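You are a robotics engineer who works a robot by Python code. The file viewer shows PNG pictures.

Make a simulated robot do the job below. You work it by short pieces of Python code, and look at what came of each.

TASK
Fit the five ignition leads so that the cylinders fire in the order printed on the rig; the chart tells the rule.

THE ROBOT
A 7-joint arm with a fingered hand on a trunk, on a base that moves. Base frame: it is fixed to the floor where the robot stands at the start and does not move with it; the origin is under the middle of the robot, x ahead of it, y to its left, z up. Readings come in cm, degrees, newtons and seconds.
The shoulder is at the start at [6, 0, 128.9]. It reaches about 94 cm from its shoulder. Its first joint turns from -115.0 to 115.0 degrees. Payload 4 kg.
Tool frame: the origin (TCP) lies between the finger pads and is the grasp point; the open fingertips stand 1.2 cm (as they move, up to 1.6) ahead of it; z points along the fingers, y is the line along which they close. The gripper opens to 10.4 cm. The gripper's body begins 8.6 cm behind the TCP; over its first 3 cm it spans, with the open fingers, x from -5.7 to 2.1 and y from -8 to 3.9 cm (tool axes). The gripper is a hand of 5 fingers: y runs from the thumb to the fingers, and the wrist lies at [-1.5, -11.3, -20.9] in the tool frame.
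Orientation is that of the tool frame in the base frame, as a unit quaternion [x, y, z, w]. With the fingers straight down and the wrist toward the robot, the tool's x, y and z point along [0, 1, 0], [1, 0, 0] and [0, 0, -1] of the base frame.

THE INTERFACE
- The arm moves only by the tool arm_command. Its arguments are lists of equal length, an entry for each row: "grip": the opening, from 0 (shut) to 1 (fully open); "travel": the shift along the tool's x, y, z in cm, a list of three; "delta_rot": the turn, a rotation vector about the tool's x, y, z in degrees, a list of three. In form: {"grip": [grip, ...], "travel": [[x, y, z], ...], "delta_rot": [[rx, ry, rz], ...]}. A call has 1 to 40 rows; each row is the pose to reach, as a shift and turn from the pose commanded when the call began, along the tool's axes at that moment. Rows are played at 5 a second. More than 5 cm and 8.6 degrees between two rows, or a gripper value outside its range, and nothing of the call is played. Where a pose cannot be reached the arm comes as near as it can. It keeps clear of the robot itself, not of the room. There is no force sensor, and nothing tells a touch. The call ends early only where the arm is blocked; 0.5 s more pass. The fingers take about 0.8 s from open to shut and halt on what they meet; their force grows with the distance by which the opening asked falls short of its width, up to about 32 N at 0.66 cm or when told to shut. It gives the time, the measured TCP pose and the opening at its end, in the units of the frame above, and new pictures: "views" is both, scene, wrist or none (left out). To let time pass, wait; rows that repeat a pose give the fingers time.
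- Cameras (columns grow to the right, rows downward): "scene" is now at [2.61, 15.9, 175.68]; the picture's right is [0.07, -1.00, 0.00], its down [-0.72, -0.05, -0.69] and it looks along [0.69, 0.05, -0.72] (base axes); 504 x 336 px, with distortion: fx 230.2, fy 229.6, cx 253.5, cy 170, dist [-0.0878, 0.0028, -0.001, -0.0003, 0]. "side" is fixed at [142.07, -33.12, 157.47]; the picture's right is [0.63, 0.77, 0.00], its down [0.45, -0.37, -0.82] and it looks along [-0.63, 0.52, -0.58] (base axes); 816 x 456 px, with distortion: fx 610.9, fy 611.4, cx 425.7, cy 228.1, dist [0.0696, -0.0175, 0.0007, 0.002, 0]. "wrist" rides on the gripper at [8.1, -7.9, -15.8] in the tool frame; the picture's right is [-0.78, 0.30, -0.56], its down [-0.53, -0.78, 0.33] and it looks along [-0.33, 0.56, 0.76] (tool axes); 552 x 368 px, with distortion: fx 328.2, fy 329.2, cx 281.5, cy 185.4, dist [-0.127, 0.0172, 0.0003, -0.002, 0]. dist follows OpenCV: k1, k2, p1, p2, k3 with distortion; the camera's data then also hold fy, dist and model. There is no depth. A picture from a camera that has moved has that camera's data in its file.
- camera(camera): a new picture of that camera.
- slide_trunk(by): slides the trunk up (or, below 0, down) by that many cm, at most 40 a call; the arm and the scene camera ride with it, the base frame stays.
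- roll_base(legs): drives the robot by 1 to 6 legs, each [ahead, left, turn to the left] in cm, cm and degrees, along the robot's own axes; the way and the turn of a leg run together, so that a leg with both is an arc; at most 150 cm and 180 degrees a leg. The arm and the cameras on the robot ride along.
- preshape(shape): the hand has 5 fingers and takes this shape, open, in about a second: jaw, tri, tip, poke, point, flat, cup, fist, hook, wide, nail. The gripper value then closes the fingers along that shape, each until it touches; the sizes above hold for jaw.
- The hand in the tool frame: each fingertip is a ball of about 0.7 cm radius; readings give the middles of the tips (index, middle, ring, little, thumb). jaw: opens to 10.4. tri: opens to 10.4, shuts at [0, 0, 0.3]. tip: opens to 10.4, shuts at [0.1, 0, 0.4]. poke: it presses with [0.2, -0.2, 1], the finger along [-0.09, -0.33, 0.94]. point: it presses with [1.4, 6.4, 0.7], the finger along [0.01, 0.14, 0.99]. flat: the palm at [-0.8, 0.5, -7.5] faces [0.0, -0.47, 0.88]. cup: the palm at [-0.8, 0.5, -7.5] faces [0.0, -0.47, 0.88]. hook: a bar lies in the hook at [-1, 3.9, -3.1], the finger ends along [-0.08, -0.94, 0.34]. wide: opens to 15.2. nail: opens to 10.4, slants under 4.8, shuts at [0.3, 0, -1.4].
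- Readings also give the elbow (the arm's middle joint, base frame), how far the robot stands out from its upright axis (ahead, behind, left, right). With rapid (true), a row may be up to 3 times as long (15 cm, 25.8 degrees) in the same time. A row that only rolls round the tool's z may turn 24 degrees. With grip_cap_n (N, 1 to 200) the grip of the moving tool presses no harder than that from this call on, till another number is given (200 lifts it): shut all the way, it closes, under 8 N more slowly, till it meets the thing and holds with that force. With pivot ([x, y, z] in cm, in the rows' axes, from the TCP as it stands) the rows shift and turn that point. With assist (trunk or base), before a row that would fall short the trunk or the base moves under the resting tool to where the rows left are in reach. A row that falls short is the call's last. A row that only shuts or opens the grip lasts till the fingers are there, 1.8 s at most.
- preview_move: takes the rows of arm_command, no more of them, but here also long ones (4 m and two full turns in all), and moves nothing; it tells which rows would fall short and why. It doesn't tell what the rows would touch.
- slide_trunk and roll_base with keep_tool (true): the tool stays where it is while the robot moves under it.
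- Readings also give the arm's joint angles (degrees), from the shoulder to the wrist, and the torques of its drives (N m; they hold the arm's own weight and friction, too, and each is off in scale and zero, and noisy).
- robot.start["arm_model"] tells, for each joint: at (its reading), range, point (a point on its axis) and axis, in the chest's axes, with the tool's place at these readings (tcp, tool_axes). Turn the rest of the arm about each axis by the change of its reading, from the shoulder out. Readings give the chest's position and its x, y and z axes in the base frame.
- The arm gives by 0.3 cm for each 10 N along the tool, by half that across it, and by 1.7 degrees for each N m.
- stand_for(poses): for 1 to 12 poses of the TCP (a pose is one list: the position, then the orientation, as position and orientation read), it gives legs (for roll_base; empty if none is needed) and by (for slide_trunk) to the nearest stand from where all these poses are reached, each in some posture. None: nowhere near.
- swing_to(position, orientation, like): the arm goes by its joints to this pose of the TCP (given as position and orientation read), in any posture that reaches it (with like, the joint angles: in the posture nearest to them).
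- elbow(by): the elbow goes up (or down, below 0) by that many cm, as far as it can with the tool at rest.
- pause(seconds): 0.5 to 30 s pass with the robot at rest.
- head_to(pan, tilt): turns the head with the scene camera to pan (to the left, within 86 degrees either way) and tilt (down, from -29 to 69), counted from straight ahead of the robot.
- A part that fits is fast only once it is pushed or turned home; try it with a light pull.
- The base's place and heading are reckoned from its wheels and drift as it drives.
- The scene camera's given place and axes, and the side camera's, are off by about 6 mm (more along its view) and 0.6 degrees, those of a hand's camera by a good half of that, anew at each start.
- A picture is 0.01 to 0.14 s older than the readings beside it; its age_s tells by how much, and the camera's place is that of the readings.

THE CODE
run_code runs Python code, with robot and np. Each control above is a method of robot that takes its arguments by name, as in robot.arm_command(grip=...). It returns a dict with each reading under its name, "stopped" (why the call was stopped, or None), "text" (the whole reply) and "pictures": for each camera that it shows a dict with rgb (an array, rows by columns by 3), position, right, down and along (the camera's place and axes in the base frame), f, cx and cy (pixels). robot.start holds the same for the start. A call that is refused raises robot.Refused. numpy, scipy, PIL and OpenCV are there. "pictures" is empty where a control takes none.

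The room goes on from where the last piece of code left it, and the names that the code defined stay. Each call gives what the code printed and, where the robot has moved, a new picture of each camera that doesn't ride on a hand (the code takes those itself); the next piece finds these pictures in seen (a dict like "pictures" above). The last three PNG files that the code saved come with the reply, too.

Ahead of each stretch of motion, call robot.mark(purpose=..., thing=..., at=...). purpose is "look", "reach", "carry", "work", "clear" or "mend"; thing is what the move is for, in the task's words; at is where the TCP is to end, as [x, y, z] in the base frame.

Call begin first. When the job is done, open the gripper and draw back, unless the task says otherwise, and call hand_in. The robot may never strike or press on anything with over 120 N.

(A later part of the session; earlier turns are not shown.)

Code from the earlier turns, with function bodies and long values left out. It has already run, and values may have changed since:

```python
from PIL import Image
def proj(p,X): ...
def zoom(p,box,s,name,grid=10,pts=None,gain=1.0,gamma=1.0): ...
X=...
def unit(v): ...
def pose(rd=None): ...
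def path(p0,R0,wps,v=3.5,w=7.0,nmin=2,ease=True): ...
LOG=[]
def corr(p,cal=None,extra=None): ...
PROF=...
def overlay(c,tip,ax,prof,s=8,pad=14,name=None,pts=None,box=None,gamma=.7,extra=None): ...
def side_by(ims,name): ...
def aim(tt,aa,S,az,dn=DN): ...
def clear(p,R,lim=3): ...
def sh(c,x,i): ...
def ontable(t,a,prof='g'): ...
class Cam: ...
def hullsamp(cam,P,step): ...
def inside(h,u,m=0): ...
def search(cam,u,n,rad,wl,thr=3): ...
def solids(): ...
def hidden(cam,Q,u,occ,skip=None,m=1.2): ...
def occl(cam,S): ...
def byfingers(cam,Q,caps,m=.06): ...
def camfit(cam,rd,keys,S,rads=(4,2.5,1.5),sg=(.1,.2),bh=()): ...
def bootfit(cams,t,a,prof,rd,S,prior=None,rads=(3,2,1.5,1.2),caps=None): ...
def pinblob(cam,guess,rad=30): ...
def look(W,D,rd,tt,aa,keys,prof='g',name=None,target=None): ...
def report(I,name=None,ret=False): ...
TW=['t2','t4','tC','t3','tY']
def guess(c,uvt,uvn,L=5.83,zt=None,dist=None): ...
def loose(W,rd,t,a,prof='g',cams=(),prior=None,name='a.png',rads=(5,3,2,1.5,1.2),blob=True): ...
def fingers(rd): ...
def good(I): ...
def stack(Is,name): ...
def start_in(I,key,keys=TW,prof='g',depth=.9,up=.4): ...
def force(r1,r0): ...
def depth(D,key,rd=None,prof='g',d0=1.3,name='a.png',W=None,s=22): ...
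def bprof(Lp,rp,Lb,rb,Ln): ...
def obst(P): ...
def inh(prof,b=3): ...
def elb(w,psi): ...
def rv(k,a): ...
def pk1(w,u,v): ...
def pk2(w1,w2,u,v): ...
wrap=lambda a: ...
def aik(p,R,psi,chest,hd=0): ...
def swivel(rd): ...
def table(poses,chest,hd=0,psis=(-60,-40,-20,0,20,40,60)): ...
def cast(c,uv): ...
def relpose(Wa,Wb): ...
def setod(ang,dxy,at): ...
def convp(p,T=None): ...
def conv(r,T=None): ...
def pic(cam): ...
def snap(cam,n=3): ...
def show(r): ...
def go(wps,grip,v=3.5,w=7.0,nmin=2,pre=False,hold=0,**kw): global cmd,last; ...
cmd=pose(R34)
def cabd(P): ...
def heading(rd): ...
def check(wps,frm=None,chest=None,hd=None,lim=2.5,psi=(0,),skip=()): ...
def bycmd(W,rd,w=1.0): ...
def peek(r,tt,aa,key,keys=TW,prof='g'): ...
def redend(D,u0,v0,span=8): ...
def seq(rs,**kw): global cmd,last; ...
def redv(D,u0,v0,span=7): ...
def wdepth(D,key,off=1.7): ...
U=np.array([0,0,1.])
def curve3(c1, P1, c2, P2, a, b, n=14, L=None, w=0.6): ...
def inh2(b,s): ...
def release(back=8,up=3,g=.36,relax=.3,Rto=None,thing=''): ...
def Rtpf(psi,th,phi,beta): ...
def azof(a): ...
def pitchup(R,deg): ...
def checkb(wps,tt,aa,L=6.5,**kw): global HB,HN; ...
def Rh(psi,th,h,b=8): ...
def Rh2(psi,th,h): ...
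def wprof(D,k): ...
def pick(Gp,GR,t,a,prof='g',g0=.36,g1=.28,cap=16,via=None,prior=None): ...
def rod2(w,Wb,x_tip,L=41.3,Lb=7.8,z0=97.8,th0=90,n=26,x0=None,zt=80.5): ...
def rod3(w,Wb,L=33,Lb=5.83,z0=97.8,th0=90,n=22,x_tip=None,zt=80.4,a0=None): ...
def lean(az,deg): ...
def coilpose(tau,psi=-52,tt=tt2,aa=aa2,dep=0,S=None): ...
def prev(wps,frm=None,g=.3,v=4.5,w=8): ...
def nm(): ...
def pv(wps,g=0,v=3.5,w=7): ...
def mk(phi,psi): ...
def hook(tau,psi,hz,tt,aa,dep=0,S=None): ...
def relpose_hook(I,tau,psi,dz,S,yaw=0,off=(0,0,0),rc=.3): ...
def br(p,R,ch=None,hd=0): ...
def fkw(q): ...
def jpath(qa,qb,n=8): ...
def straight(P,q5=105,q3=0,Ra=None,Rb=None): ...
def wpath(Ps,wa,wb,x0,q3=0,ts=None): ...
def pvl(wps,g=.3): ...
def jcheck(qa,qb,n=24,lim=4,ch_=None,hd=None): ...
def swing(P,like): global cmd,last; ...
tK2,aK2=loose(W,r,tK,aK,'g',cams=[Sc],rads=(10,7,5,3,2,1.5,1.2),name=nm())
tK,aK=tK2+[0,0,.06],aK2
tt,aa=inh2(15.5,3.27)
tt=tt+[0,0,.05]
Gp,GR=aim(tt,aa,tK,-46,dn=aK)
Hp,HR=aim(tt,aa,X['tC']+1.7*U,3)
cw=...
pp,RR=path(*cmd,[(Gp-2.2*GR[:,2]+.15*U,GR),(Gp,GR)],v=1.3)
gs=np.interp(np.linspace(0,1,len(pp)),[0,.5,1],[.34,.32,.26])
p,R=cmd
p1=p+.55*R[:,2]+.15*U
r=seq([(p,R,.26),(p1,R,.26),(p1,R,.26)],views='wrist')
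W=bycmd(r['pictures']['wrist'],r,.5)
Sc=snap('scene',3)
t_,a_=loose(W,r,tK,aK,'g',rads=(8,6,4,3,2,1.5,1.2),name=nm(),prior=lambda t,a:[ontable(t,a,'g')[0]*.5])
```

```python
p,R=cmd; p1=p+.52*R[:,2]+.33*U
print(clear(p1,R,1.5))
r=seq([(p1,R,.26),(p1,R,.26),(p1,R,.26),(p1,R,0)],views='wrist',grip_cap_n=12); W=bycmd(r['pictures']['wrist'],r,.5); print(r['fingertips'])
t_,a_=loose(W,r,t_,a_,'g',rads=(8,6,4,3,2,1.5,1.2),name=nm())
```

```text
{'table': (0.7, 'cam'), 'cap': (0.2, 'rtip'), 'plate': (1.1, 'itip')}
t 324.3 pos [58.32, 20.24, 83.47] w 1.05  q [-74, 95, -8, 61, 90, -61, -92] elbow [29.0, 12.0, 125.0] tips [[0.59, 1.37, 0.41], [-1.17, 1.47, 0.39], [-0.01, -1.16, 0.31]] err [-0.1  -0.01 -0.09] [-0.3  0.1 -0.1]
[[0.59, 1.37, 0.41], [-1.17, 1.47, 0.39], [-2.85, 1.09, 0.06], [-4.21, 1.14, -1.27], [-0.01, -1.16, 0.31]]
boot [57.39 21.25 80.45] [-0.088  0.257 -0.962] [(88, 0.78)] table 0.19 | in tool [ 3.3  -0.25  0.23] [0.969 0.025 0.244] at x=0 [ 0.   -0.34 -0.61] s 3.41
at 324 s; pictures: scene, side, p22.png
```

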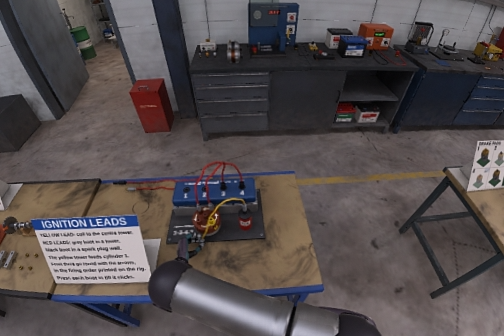

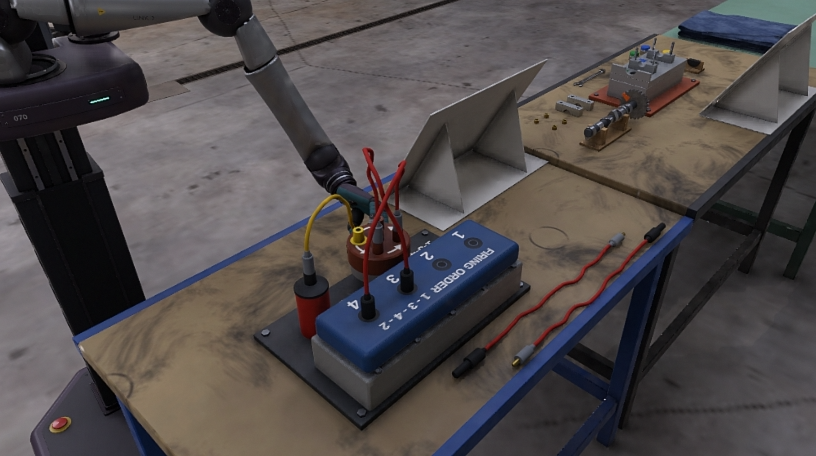

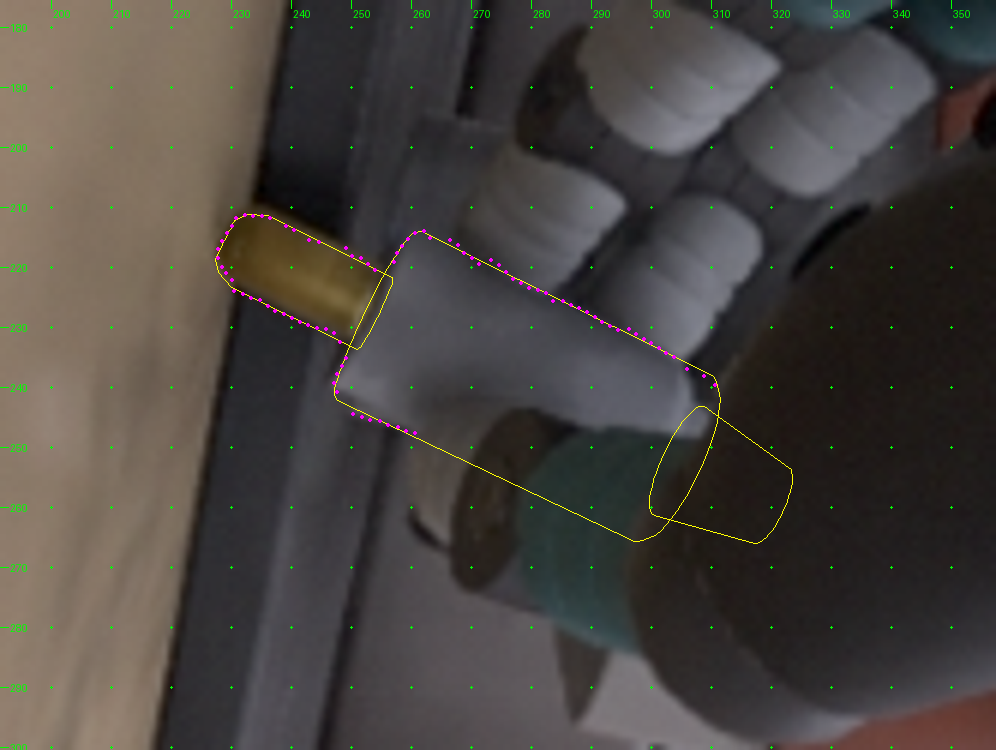

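```python
def inhandfit(r,tt,aa,prof='g',name=None,W=None):
    W=bycmd(r['pictures']['wrist'],r,0) if W is None else W; c=Cam(corr(W)); p,R=pose(r); f=np.array(r['fingertips']); m=(f[0]+f[1])/4+f[4]/2
    def prior(t,a):
        t_=R.T@(t-p);a_=R.T@a; off=t_-((t_-m)@a_)*a_-m; yaw=(f[0,1]-f[1,1])/1.7
        return np.r_[off[1]/.03,(a_[1]-yaw)/.04]
    t,a,q=bootfit([c],p+R@tt,R@aa,prof,r,solids(),prior,rads=(6,4,3,2,1.5,1.2)); t_=R.T@(t-p); a_=R.T@a; s=t_[0]/a_[0]
    print('in tool',t_.round(2),'pitch',np.degrees(np.arctan2(a_[2],a_[0])).round(1),'yaw',np.degrees(np.arcsin(a_[1])).round(1),'s',s.round(2),'at x=0',(t_-s*a_).round(2),q,'width',((f[0,1]+f[1,1])/2-f[4,1]).round(2))
    if name: side_by([overlay(c.out(),t,a,PROF[prof],s=6,pad=35,pts=c.pts)],name)
    return t_,a_
tt,aa=inhandfit(r,np.array([3.1,.1,1.1]),unit([.97,0,.24]),name=nm())
for r_ in LOG:
    if r_['t'] in (170.7,214.8,227.8,275.4,291.6,147.6,320.8) and 'wrist' in r_['pictures']: print(r_['t'],end=' '); inhandfit(r_,np.array([3.2,.0,.7]),unit([1,0,.1]))
```

```text
in tool [ 3.16 -0.04  0.76] pitch 7.7 yaw -2.9 s 3.19 at x=0 [0.   0.12 0.33] [(82, 0.9)] width 2.58
147.6 in tool [ 3.84 -0.09  0.32] pitch 4.2 yaw 0.0 s 3.85 at x=0 [ 0.   -0.1   0.04] [(99, 0.86)] width 2.76
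170.7 in tool [ 3.43 -0.23  0.19] pitch 4.4 yaw -1.8 s 3.44 at x=0 [ 0.   -0.13 -0.07] [(89, 0.93)] width 2.66
214.8 in tool [3.54 0.   0.38] pitch 5.3 yaw -0.6 s 3.56 at x=0 [0.   0.04 0.06] [(97, 0.94)] width 2.68
227.8 in tool [ 3.06 -0.13 -0.06] pitch -0.3 yaw -0.4 s 3.06 at x=0 [ 0.   -0.11 -0.05] [(84, 0.87)] width 2.64
275.4 in tool [ 3.14 -0.18 -0.17] pitch -2.9 yaw -2.6 s 3.14 at x=0 [ 0.   -0.04 -0.01] [(78, 0.95)] width 2.54
291.6 in tool [2.76 0.21 0.78] pitch 5.5 yaw 3.6 s 2.78 at x=0 [0.   0.04 0.51] [(77, 0.87)] width 2.66
320.8 in tool [ 3.21 -0.21  1.28] pitch 15.8 yaw -2.2 s 3.34 at x=0 [ 0.   -0.08  0.37] [(50, 0.72)] width 2.36
at 324 s; pictures: p23.png
```

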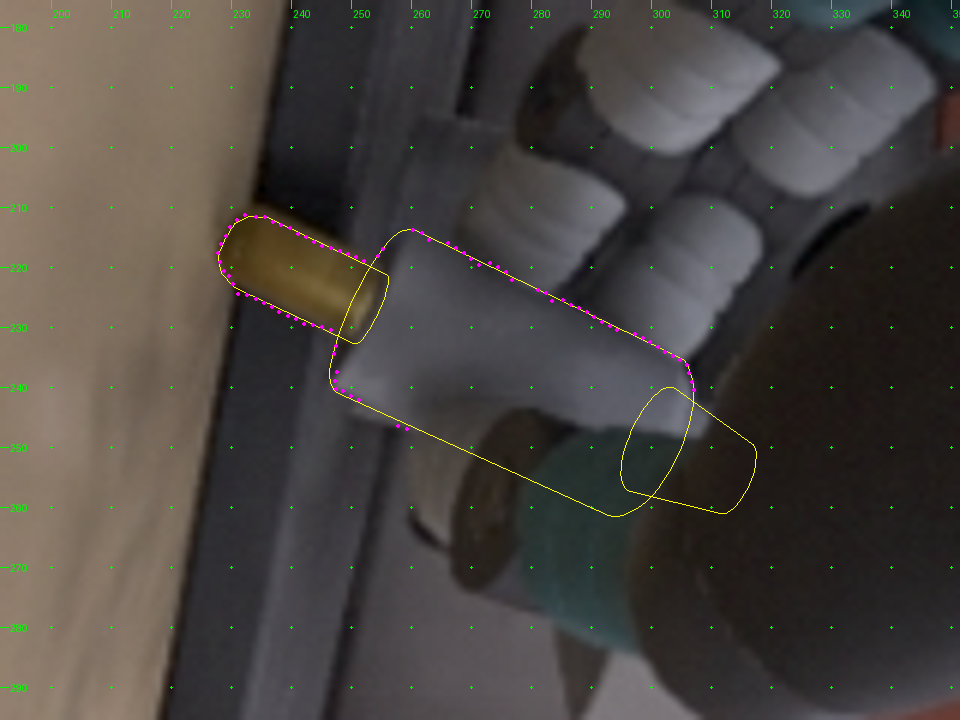

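```python
tt=np.array([3.15,.03,.85]); aa=unit([.985,-.03,.165]); Hp,HR=aim(tt,aa,X['tC']+1.6*U,3); p,R=cmd
cw=[(p+[-1,.3,2.5],R),aim(tt,aa,np.array([55.8,21.8,88.5]),-14,dn=lean(118,19)),aim(tt,aa,np.array([57.3,21.3,95.]),8,dn=lean(120,17)),aim(tt,aa,np.array([63,19.3,96.5]),6,dn=lean(110,8)),(Hp,HR)]
checkb(cw,tt,aa,L=5,psi=(-20,0,20),skip=('cabY',))
robot.mark(purpose='carry',thing="yellow lead's free boot into the centre tower",at=(Hp-2.5*U).round(1).tolist())
r=go(cw,0,v=2.4,w=6,views='wrist'); I=peek(r,tt,aa,'tC',TW,'g'); report(I,nm()); print(good(I),r['fingertips']); inhandfit(r,I['tt'],I['aa'])
zoom(I['W'],(130,100,400,310),4,nm(),grid=20)
```

```text
14 rows, margin 28 {'table': (1.3, 'stem0', 0), 'cap': (0.7, 'rtip', 0), 'plate': (1.8, 'stem0', 0), 't2': (2.3, 'mtip', 0), 't3': (1.1, 'ttip', 13), 't4': (0.8, 'mtip', 13), 'tC': (1.6, 'stem0', 13), 'cabA': (1.5, 'mtip', 13), 'cabB': (1.7, 'ttip', 13)}
t 328.5 pos [66.07, 18.2, 98.25] w 0.9  q [-82, 89, -42, 98, 27, -65, -43] elbow [24.0, 13.0, 129.0] tips [[0.7, 1.43, 0.52], [-1.17, 1.47, 0.39], [0.04, -0.97, 0.24]] err [-0.05  0.04 -0.08] [-0.1  0.   0. ]
t 328.5 tip [0.66 0.42 1.48] ax [ 0.071  0.065 -0.995] | wrist only [0.74 0.48 1.48] [ 0.11  0.09 -0.99] q [(74, 0.8), (25, 0.8)] 
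   in tool [2.96 0.46 1.65] pitch 13.9 yaw 2.0 s 3.28 off [-0.13  0.1   0.52] cam (array([-0.07, -0.01, -0.16, -0.19,  0.05, -0.02]), 115, np.float64(0.37)) dt 0.43
True [[0.7, 1.43, 0.52], [-1.17, 1.47, 0.39], [-2.78, 0.98, 0.11], [-4.24, 1.09, -1.29], [0.04, -0.97, 0.24]]
in tool [3.05 0.3  1.3 ] pitch 10.9 yaw 0.9 s 3.1 at x=0 [0.   0.25 0.71] [(74, 0.74)] width 2.42
at 329 s; pictures: scene, side, p24.png, p25.png
```

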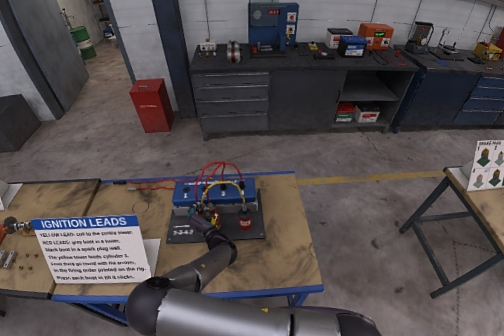

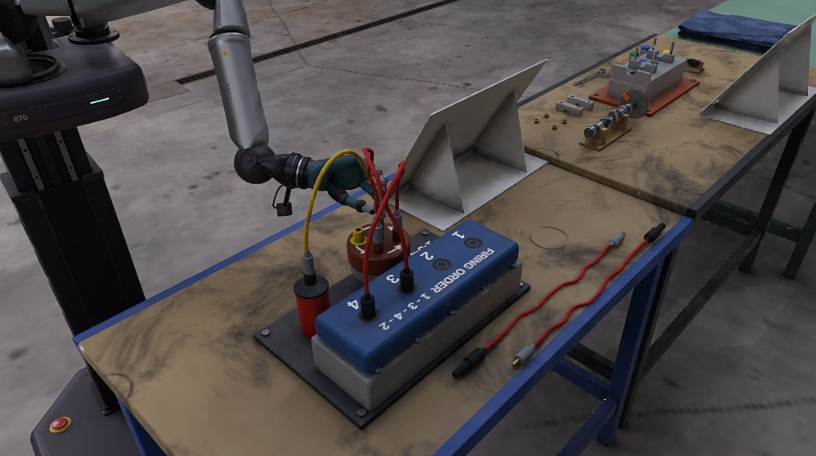

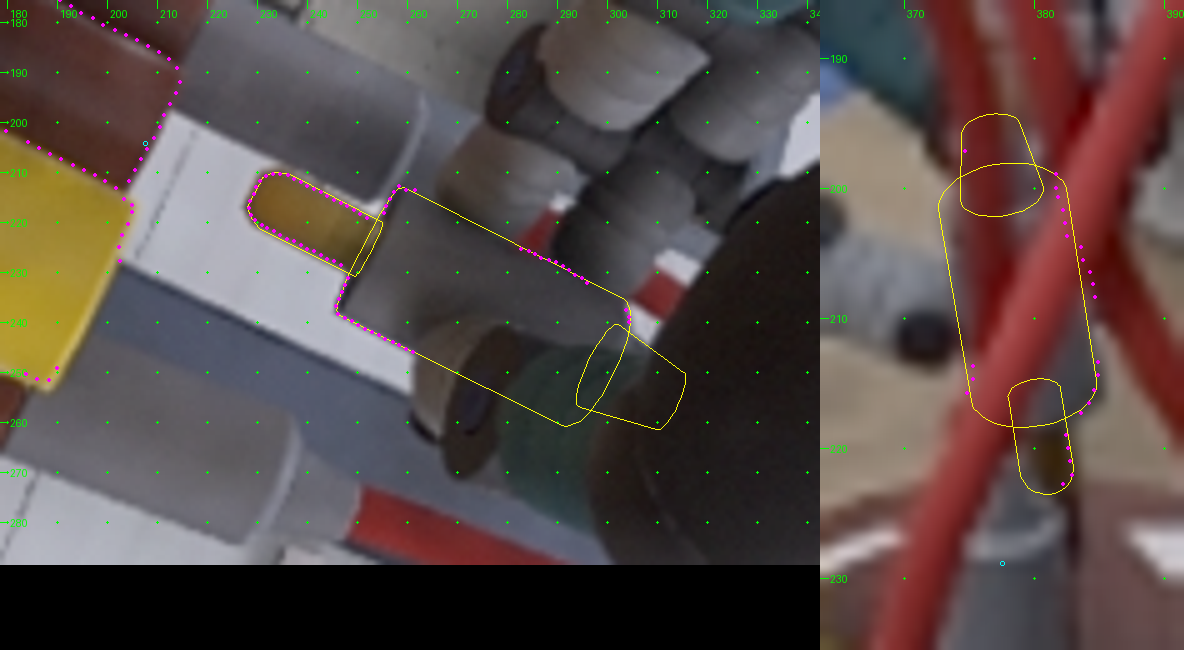

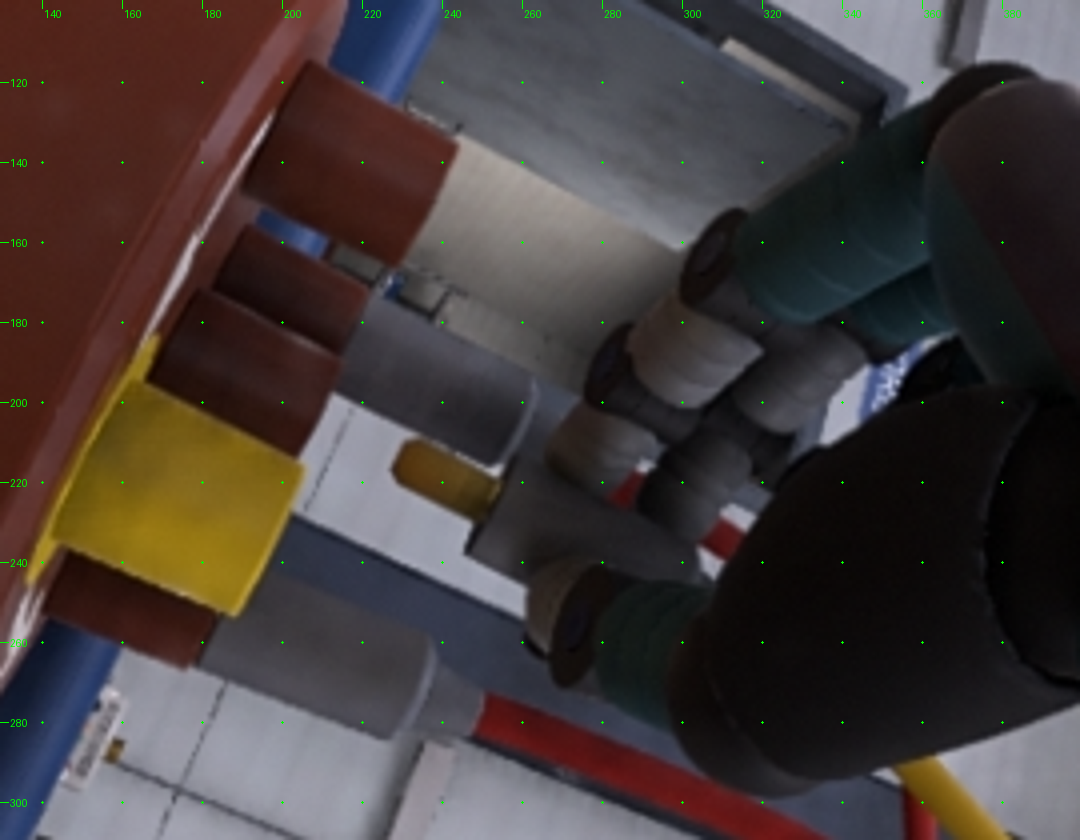

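```python
import inspect
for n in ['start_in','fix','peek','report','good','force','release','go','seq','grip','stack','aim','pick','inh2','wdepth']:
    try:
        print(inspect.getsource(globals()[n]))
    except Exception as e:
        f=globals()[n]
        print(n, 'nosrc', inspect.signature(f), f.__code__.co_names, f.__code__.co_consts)
print(I.keys())
print(cmd)
```

```text
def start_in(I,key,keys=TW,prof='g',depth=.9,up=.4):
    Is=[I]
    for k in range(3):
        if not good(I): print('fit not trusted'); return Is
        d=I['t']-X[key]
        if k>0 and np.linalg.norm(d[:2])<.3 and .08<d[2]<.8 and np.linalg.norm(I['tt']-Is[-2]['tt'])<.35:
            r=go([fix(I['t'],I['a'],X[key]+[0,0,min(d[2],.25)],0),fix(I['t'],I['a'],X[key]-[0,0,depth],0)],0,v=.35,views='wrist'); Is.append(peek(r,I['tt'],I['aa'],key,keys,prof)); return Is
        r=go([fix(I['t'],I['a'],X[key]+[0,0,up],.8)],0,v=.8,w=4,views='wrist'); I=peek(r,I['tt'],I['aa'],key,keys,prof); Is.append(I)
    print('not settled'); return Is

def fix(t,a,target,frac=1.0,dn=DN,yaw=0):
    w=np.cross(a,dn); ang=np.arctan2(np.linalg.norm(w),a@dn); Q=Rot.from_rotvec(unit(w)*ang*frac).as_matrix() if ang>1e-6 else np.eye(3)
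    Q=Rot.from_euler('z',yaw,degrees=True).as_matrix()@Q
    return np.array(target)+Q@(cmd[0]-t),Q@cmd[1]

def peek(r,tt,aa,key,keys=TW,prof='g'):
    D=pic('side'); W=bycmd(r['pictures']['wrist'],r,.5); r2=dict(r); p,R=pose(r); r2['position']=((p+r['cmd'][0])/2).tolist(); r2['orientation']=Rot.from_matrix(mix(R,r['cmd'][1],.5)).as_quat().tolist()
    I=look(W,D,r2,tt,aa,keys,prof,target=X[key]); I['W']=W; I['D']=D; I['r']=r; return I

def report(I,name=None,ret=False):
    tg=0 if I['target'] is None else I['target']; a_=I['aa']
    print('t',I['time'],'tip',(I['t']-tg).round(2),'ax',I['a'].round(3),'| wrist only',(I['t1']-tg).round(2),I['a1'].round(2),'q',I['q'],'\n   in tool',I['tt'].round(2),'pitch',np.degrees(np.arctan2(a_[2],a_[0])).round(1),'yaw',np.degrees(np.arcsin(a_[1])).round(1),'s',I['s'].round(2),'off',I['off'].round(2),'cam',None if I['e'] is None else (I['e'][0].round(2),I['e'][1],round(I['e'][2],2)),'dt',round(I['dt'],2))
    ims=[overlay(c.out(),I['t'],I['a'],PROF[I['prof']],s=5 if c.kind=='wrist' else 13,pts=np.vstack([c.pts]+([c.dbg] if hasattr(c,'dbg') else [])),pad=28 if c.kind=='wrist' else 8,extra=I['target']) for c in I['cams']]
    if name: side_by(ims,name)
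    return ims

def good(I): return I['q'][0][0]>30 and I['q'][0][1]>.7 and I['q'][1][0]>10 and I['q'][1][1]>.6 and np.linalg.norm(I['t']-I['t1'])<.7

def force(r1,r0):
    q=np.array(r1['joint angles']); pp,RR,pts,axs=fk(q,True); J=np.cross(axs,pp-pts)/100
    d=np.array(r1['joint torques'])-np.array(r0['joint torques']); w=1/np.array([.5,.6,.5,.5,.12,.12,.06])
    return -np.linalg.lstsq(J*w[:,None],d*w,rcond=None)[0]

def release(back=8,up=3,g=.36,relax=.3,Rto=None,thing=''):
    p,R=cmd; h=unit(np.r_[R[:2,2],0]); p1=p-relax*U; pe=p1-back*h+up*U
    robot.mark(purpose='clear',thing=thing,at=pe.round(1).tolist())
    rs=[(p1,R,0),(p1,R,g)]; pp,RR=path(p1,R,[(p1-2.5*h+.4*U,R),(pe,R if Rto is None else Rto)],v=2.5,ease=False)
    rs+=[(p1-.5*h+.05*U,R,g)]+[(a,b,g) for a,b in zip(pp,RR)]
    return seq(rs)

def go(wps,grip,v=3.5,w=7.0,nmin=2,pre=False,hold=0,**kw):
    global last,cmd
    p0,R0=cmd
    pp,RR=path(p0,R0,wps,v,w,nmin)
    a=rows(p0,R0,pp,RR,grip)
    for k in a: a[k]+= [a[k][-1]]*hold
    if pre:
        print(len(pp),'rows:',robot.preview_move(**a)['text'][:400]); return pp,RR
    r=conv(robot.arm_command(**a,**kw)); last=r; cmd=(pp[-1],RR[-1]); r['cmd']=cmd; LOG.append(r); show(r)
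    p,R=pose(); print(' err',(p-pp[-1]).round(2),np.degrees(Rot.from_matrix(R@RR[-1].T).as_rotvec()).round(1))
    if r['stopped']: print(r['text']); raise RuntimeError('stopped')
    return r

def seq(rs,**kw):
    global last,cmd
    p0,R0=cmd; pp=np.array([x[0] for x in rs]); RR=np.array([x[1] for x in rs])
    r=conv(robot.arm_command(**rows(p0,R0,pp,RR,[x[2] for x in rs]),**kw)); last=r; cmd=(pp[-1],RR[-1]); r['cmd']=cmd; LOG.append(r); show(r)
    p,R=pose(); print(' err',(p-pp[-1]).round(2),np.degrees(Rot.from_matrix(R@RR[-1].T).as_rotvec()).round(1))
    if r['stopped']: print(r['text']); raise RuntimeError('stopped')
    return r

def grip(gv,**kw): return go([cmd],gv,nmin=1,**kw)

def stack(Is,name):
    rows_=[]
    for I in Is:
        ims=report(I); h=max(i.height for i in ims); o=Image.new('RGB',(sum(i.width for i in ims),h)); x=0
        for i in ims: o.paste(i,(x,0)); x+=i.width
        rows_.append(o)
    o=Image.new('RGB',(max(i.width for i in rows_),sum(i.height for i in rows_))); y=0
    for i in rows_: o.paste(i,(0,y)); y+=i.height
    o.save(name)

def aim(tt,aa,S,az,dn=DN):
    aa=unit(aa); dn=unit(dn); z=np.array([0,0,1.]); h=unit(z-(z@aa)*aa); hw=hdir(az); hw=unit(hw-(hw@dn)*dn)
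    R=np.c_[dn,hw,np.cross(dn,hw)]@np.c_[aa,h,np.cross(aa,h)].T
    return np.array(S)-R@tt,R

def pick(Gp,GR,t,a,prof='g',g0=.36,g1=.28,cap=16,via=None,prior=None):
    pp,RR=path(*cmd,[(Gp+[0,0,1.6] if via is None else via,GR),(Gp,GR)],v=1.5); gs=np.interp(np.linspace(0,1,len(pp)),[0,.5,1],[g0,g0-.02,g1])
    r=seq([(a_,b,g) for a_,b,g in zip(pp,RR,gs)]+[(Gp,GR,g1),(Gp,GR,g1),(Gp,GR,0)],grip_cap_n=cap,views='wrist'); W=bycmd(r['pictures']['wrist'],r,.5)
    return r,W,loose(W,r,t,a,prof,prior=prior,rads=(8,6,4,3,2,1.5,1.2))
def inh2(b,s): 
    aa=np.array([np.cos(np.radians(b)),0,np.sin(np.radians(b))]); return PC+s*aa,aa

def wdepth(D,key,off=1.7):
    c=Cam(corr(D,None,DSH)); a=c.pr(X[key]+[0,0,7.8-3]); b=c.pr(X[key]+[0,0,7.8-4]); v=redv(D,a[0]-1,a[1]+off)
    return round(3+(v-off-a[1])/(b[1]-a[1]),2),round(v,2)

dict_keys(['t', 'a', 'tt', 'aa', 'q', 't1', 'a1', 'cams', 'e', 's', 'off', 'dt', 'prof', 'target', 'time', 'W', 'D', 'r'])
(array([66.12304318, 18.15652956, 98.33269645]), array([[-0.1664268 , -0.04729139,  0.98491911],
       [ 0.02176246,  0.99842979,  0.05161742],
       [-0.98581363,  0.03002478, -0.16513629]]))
at 329 s; pictures: none, as the robot has not moved
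```

```python
r=dict(I['r']); r['pictures']={'wrist':pic('wrist')}
I0=peek(r,I['tt'],I['aa'],'tC',TW,'g'); print(good(I0)); report(I0,nm('pk'))
Image.fromarray(I0['W']['rgb']).resize((1104,736),Image.LANCZOS).save(nm('w'))
```

```text
True
Traceback (most recent call last):
  File "code173", line 2, in <module>
    I0=peek(r,I['tt'],I['aa'],'tC',TW,'g'); print(good(I0)); report(I0,nm('pk'))
                                                                       ~~^^^^^^
TypeError: nm() takes 0 positional arguments but 1 was given
at 329 s; pictures: none, as the robot has not moved
```

```python
report(I0,nm())
Image.fromarray(I0['W']['rgb']).resize((1104,736),Image.LANCZOS).save(nm())
```

```text
t 328.5 tip [0.67 0.43 1.48] ax [ 0.071  0.065 -0.995] | wrist only [0.8  0.51 1.49] [ 0.12  0.09 -0.99] q [(71, 0.82), (29, 0.72)] 
   in tool [2.95 0.46 1.66] pitch 13.9 yaw 1.9 s 3.28 off [-0.13  0.11  0.53] cam (array([-0.07, -0.  , -0.16, -0.21,  0.06, -0.02]), 117, np.float64(0.41)) dt 0.37
at 329 s; pictures: p26.png, p27.png
```

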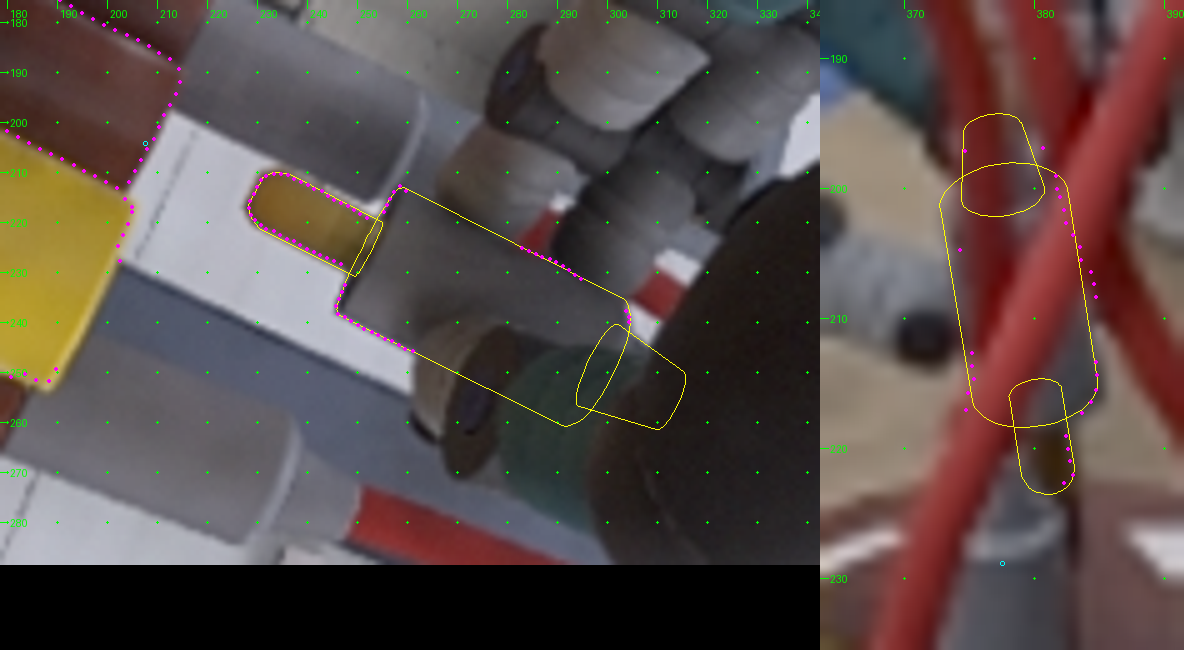

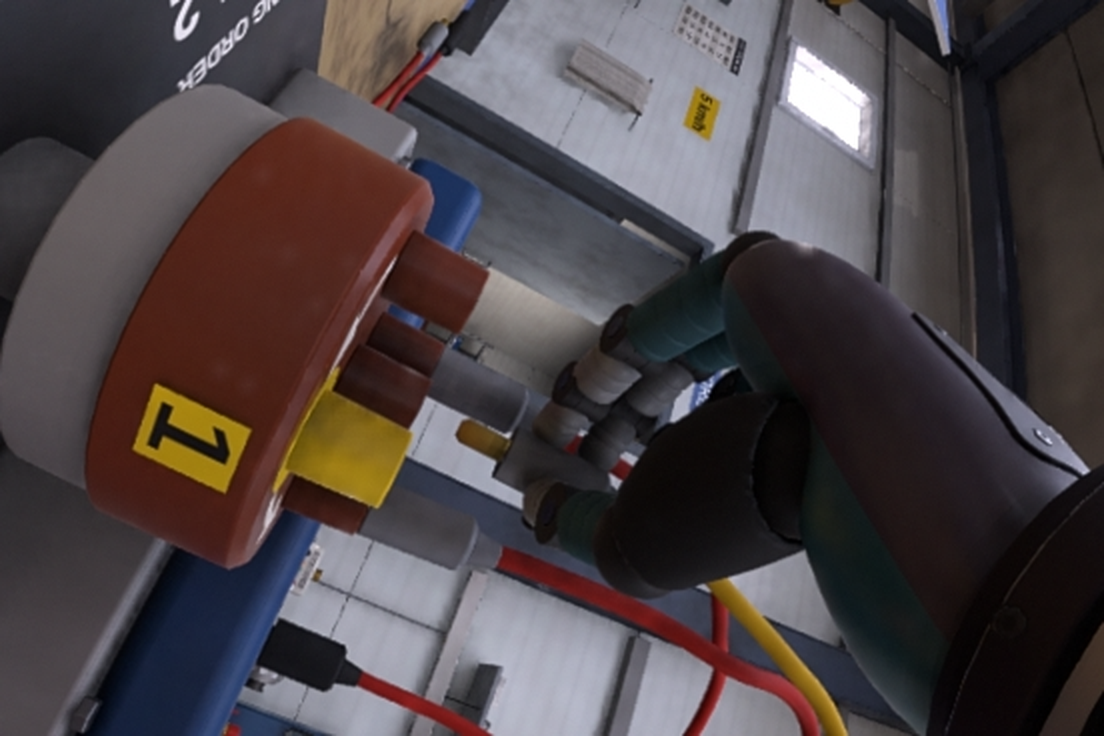

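```python
Is=start_in(I0,'tC',TW,'g',depth=.8); stack(Is[1:],nm())
for J in Is[1:]: print(force(J['r'],I['r']).round(1))
```

```text
t 329.4 pos [65.67, 17.88, 97.19] w 0.9  q [-82, 88, -41, 99, 23, -62, -42] elbow [24.0, 13.0, 130.0] tips [[0.7, 1.43, 0.52], [-1.17, 1.47, 0.39], [0.1, -0.91, 0.23]] err [ 0.02 -0.02 -0.14] [0.1 0.  0.1]
t 330.3 pos [65.55, 18.07, 97.29] w 0.9  q [-82, 86, -42, 100, 20, -59, -41] elbow [24.0, 13.0, 131.0] tips [[0.7, 1.43, 0.52], [-1.17, 1.47, 0.39], [0.1, -0.91, 0.23]] err [ 0.05  0.16 -0.15] [-0.2  0.  -0. ]
t 332.1 pos [65.54, 18.01, 96.27] w 0.77  q [-82, 88, -41, 98, 21, -59, -42] elbow [24.0, 13.0, 130.0] tips [[0.63, 1.24, 0.49], [-1.24, 1.45, 0.42], [0.02, -0.99, 0.31]] err [0.05 0.21 0.12] [0.1 0.  0. ]
t 329.4 tip [0.29 0.09 0.34] ax [ 0.049  0.034 -0.998] | wrist only [0.18 0.03 0.33] [ 0.04  0.03 -1.  ] q [(70, 0.84), (18, 0.78)] 
   in tool [2.91 0.55 1.85] pitch 15.9 yaw 3.0 s 3.28 off [-0.18  0.11  0.61] cam (array([-0.11, -0.05, -0.1 , -0.1 ,  0.08,  0.06]), 126, np.float64(0.73)) dt 0.41
t 330.3 tip [0.01 0.1  0.49] ax [-0.015 -0.001 -1.   ] | wrist only [-0.1   0.06  0.49] [-0.02  0.   -1.  ] q [(70, 0.91), (22, 0.64)] 
   in tool [2.99 0.51 1.69] pitch 14.4 yaw 2.5 s 3.3 off [-0.14  0.09  0.53] cam (array([-0.05, -0.  ,  0.08,  0.06,  0.02, -0.04]), 113, np.float64(0.56)) dt 0.36
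t 332.1 tip [ 0.3   0.13 -0.5 ] ax [ 0.101  0.091 -0.991] | wrist only [ 0.11  0.04 -0.56] [ 0.07  0.08 -0.99] q [(57, 0.75), (17, 0.59)] 
   in tool [2.82 0.59 2.17] pitch 21.3 yaw 7.2 s 3.44 off [-0.21 -0.02  0.55] cam (array([ 0.06,  0.02, -0.08, -0.07, -0.2 , -0.09]), 106, np.float64(0.48)) dt 0.37
[ 0.2 -0.  -0.1]
[-0.1 -0.4  0.2]
[ 0.1 -0.2  4.1]
at 332 s; pictures: scene, side, p28.png
```

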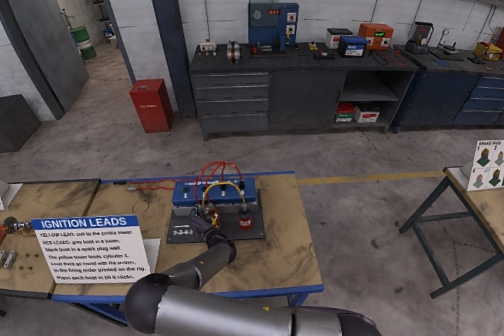

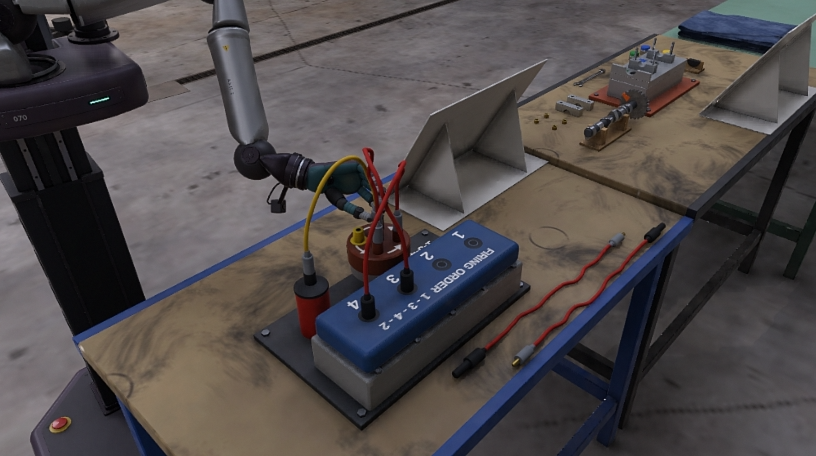

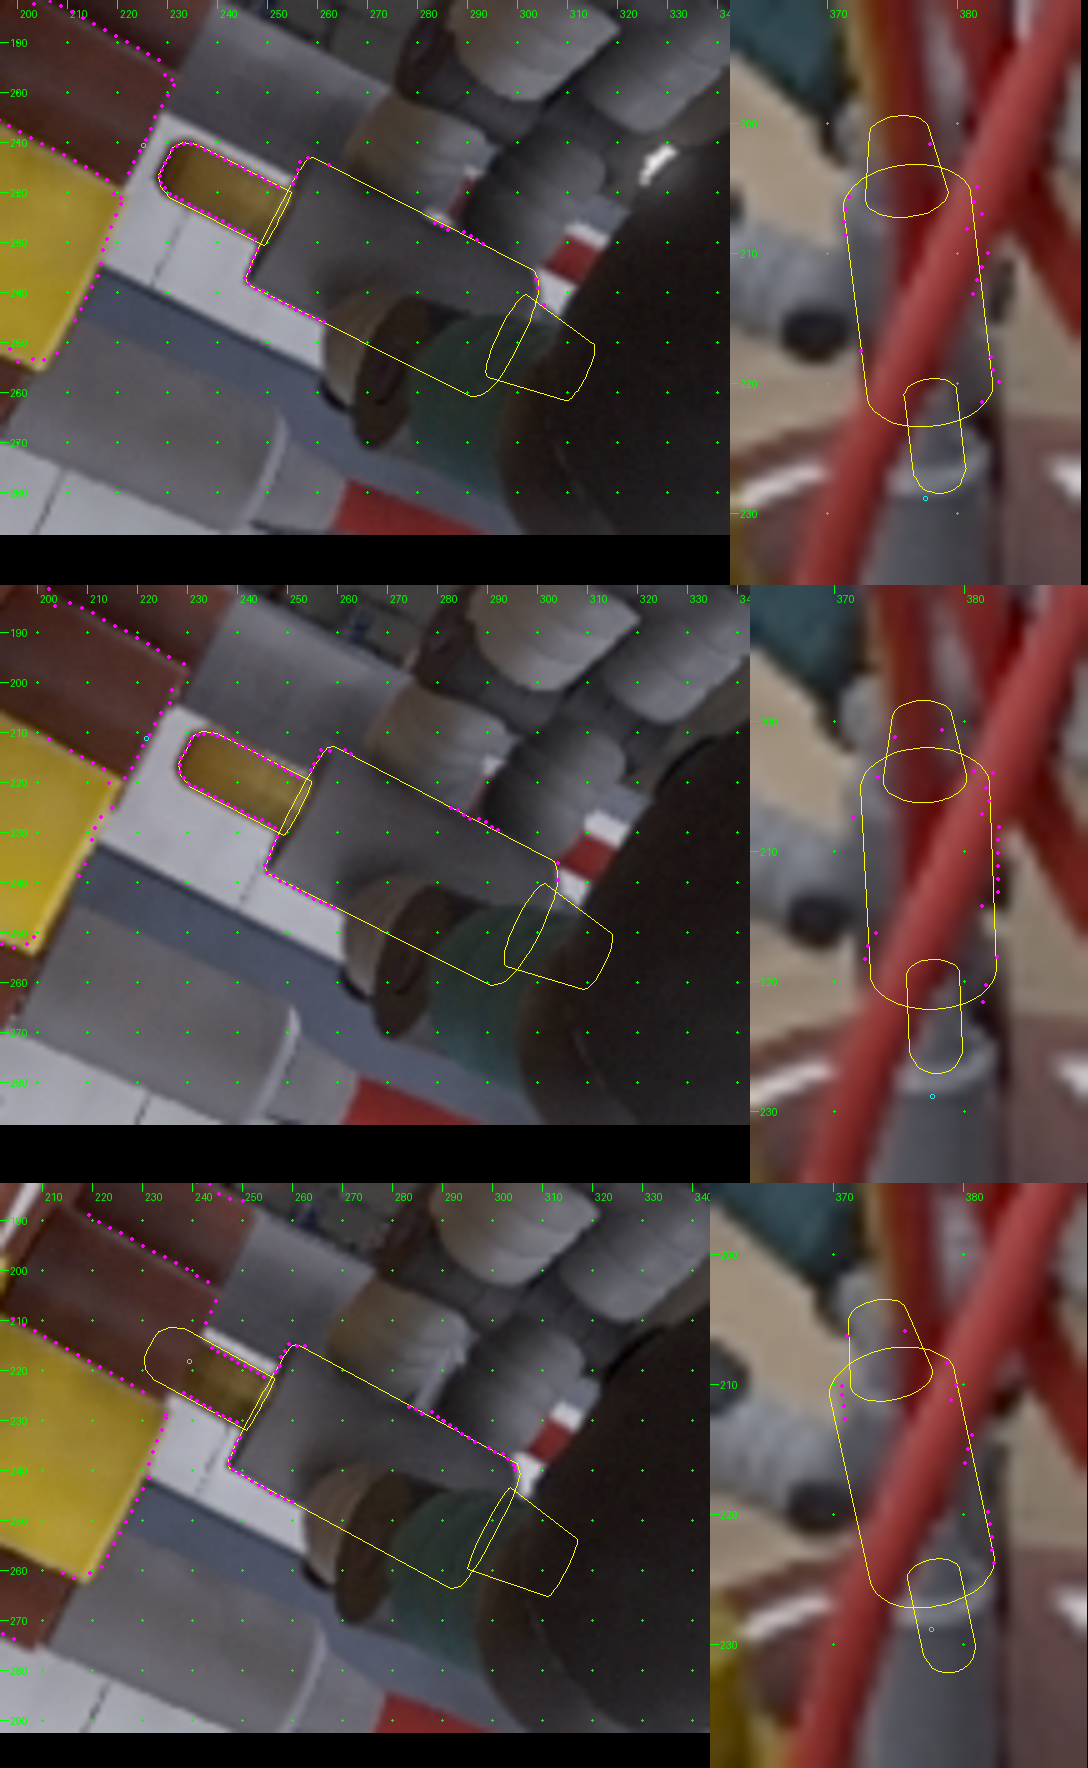

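```python
J=Is[-1]
r=dict(J['r']); r['pictures']={'wrist':pic('wrist')}
J2=peek(r,J['tt'],J['aa'],'tC',TW,'g'); print(good(J2)); report(J2)
Wc=J2['W']
im=Image.fromarray(Wc['rgb'][150:300,170:340]).resize((170*7,150*7),Image.BICUBIC); im=Image.fromarray(np.clip(np.array(im).astype(float)*1.5,0,255).astype(np.uint8)); im.save(nm())
D=pic('side'); im=Image.fromarray(D['rgb'][180:260,340:420]).resize((80*12,80*12),Image.BICUBIC); im.save(nm())
```

```text
True
t 332.1 tip [ 0.36  0.15 -0.48] ax [ 0.123  0.102 -0.987] | wrist only [ 0.21  0.08 -0.53] [ 0.08  0.08 -0.99] q [(55, 0.71), (16, 0.75)] 
   in tool [2.79 0.62 2.22] pitch 22.6 yaw 7.8 s 3.44 off [-0.22 -0.03  0.53] cam (array([ 0.06,  0.01, -0.08, -0.05, -0.18, -0.1 ]), 107, np.float64(0.42)) dt 0.29
(p, box, s, name, grid=10, pts=None, gain=1.0, gamma=1.0)
at 332 s; pictures: p29.png, p30.png
```

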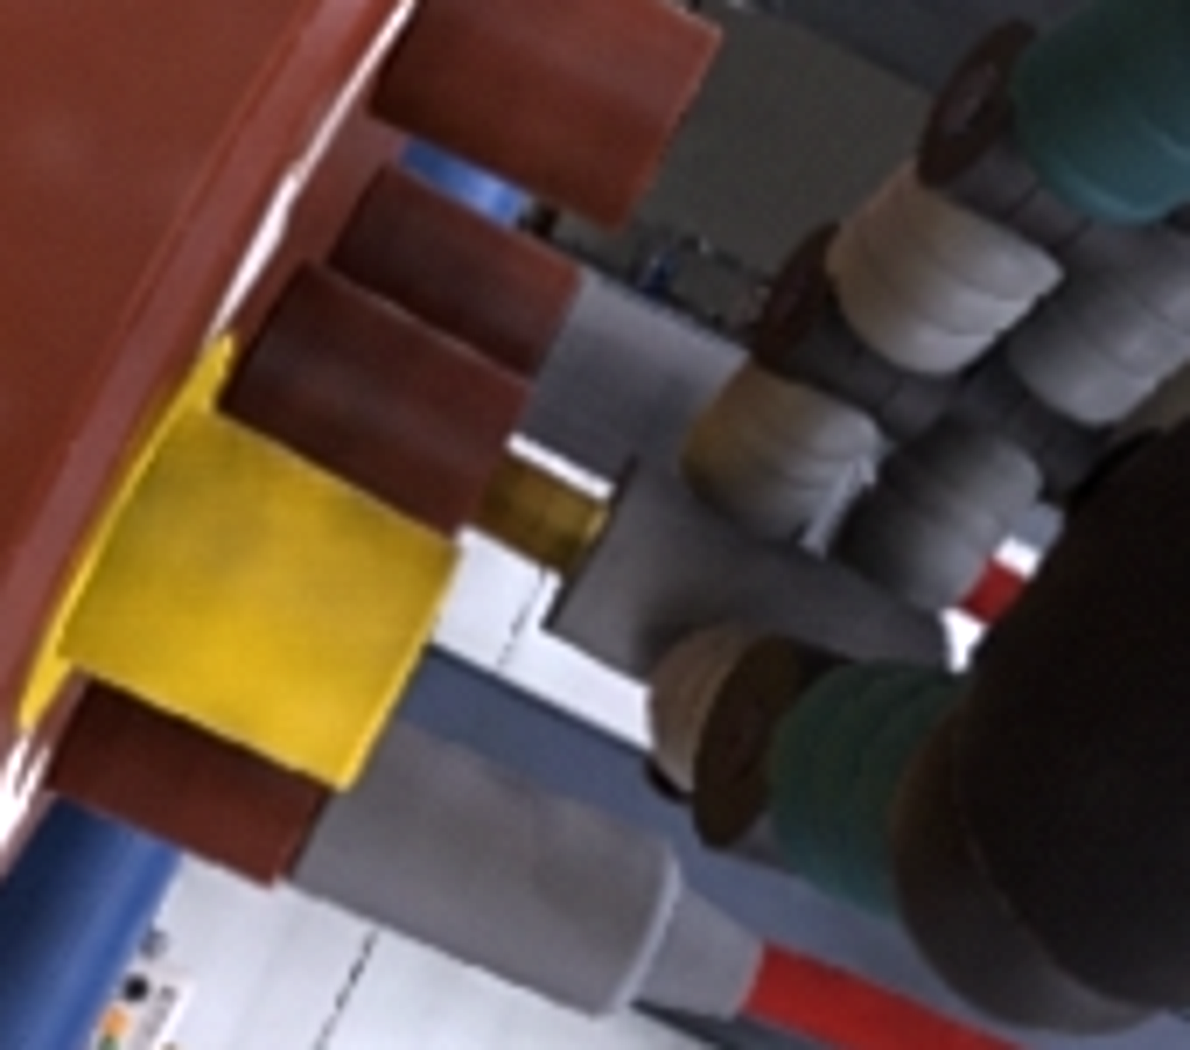

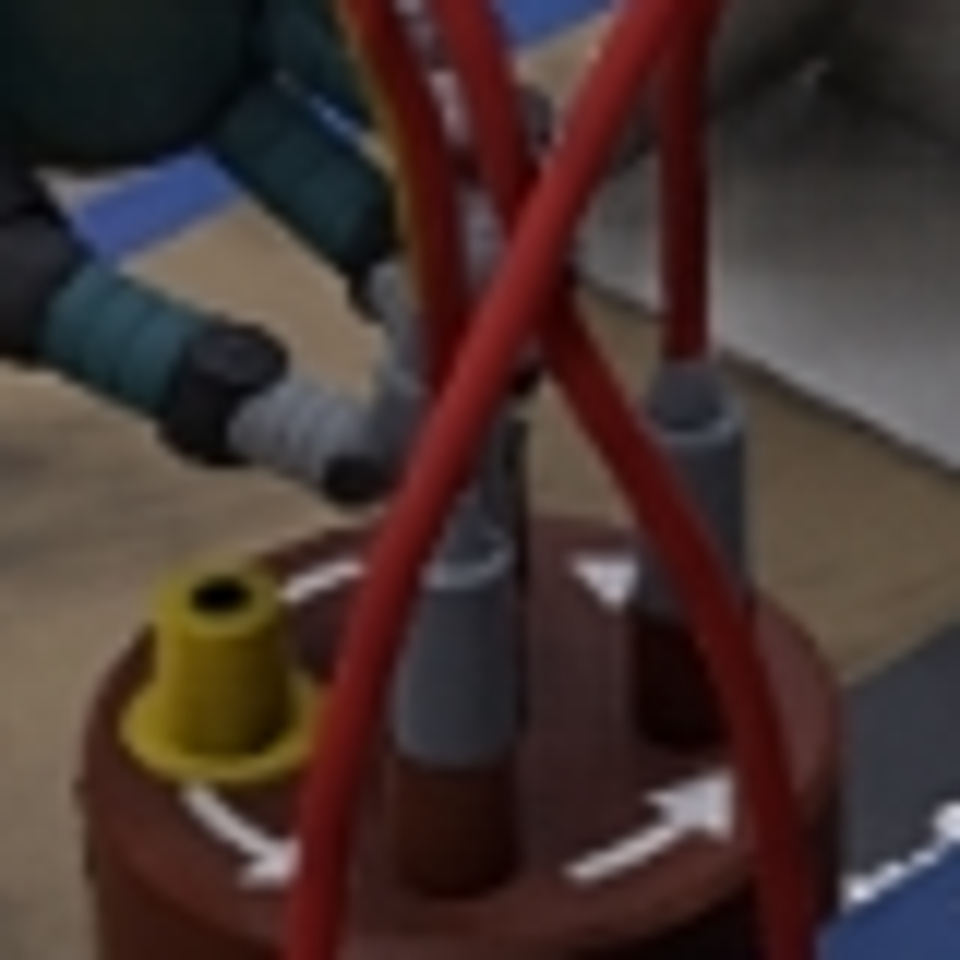

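```python
rfree=Is[-2]['r']
robot.mark(purpose='work',thing="yellow lead's boot: press into the centre tower",at=[65.6,18.0,94.6])
p,R=cmd
r=go([(p+[.08,.03,-.8],R)],0,v=.35,views='wrist'); J3=peek(r,I0['tt'],I0['aa'],'tC',TW,'g'); report(J3); print(force(r,rfree).round(1))
def wz(W,box=(170,150,340,300),s=6,g=1.5):
    im=Image.fromarray(W['rgb'][box[1]:box[3],box[0]:box[2]]).resize(((box[2]-box[0])*s,(box[3]-box[1])*s),Image.BICUBIC); return Image.fromarray(np.clip(np.array(im).astype(float)*g,0,255).astype(np.uint8))
wz(J3['W']).save(nm())
```

```text
t 333.3 pos [65.39, 17.88, 95.78] w 0.74  q [-82, 88, -41, 98, 22, -60, -42] elbow [24.0, 13.0, 130.0] tips [[0.63, 1.24, 0.49], [-1.24, 1.45, 0.42], [0.02, -0.99, 0.31]] err [-0.18  0.05  0.43] [ 0.1 -0.1  0.1]
t 333.3 tip [-0.34 -0.15 -1.03] ax [ 0.014  0.054 -0.998] | wrist only [-0.29 -0.14 -1.03] [ 0.02  0.05 -1.  ] q [(37, 0.92), (11, 0.73)] 
   in tool [2.83 0.37 1.61] pitch 16.1 yaw 5.4 s 3.2 off [-0.09 -0.11  0.35] cam (array([ 0.06, -0.03, -0.14, -0.14, -0.19, -0.09]), 110, np.float64(0.49)) dt 0.45
[-0.5  0.9  6.5]
at 333 s; pictures: scene, side, p31.png
```

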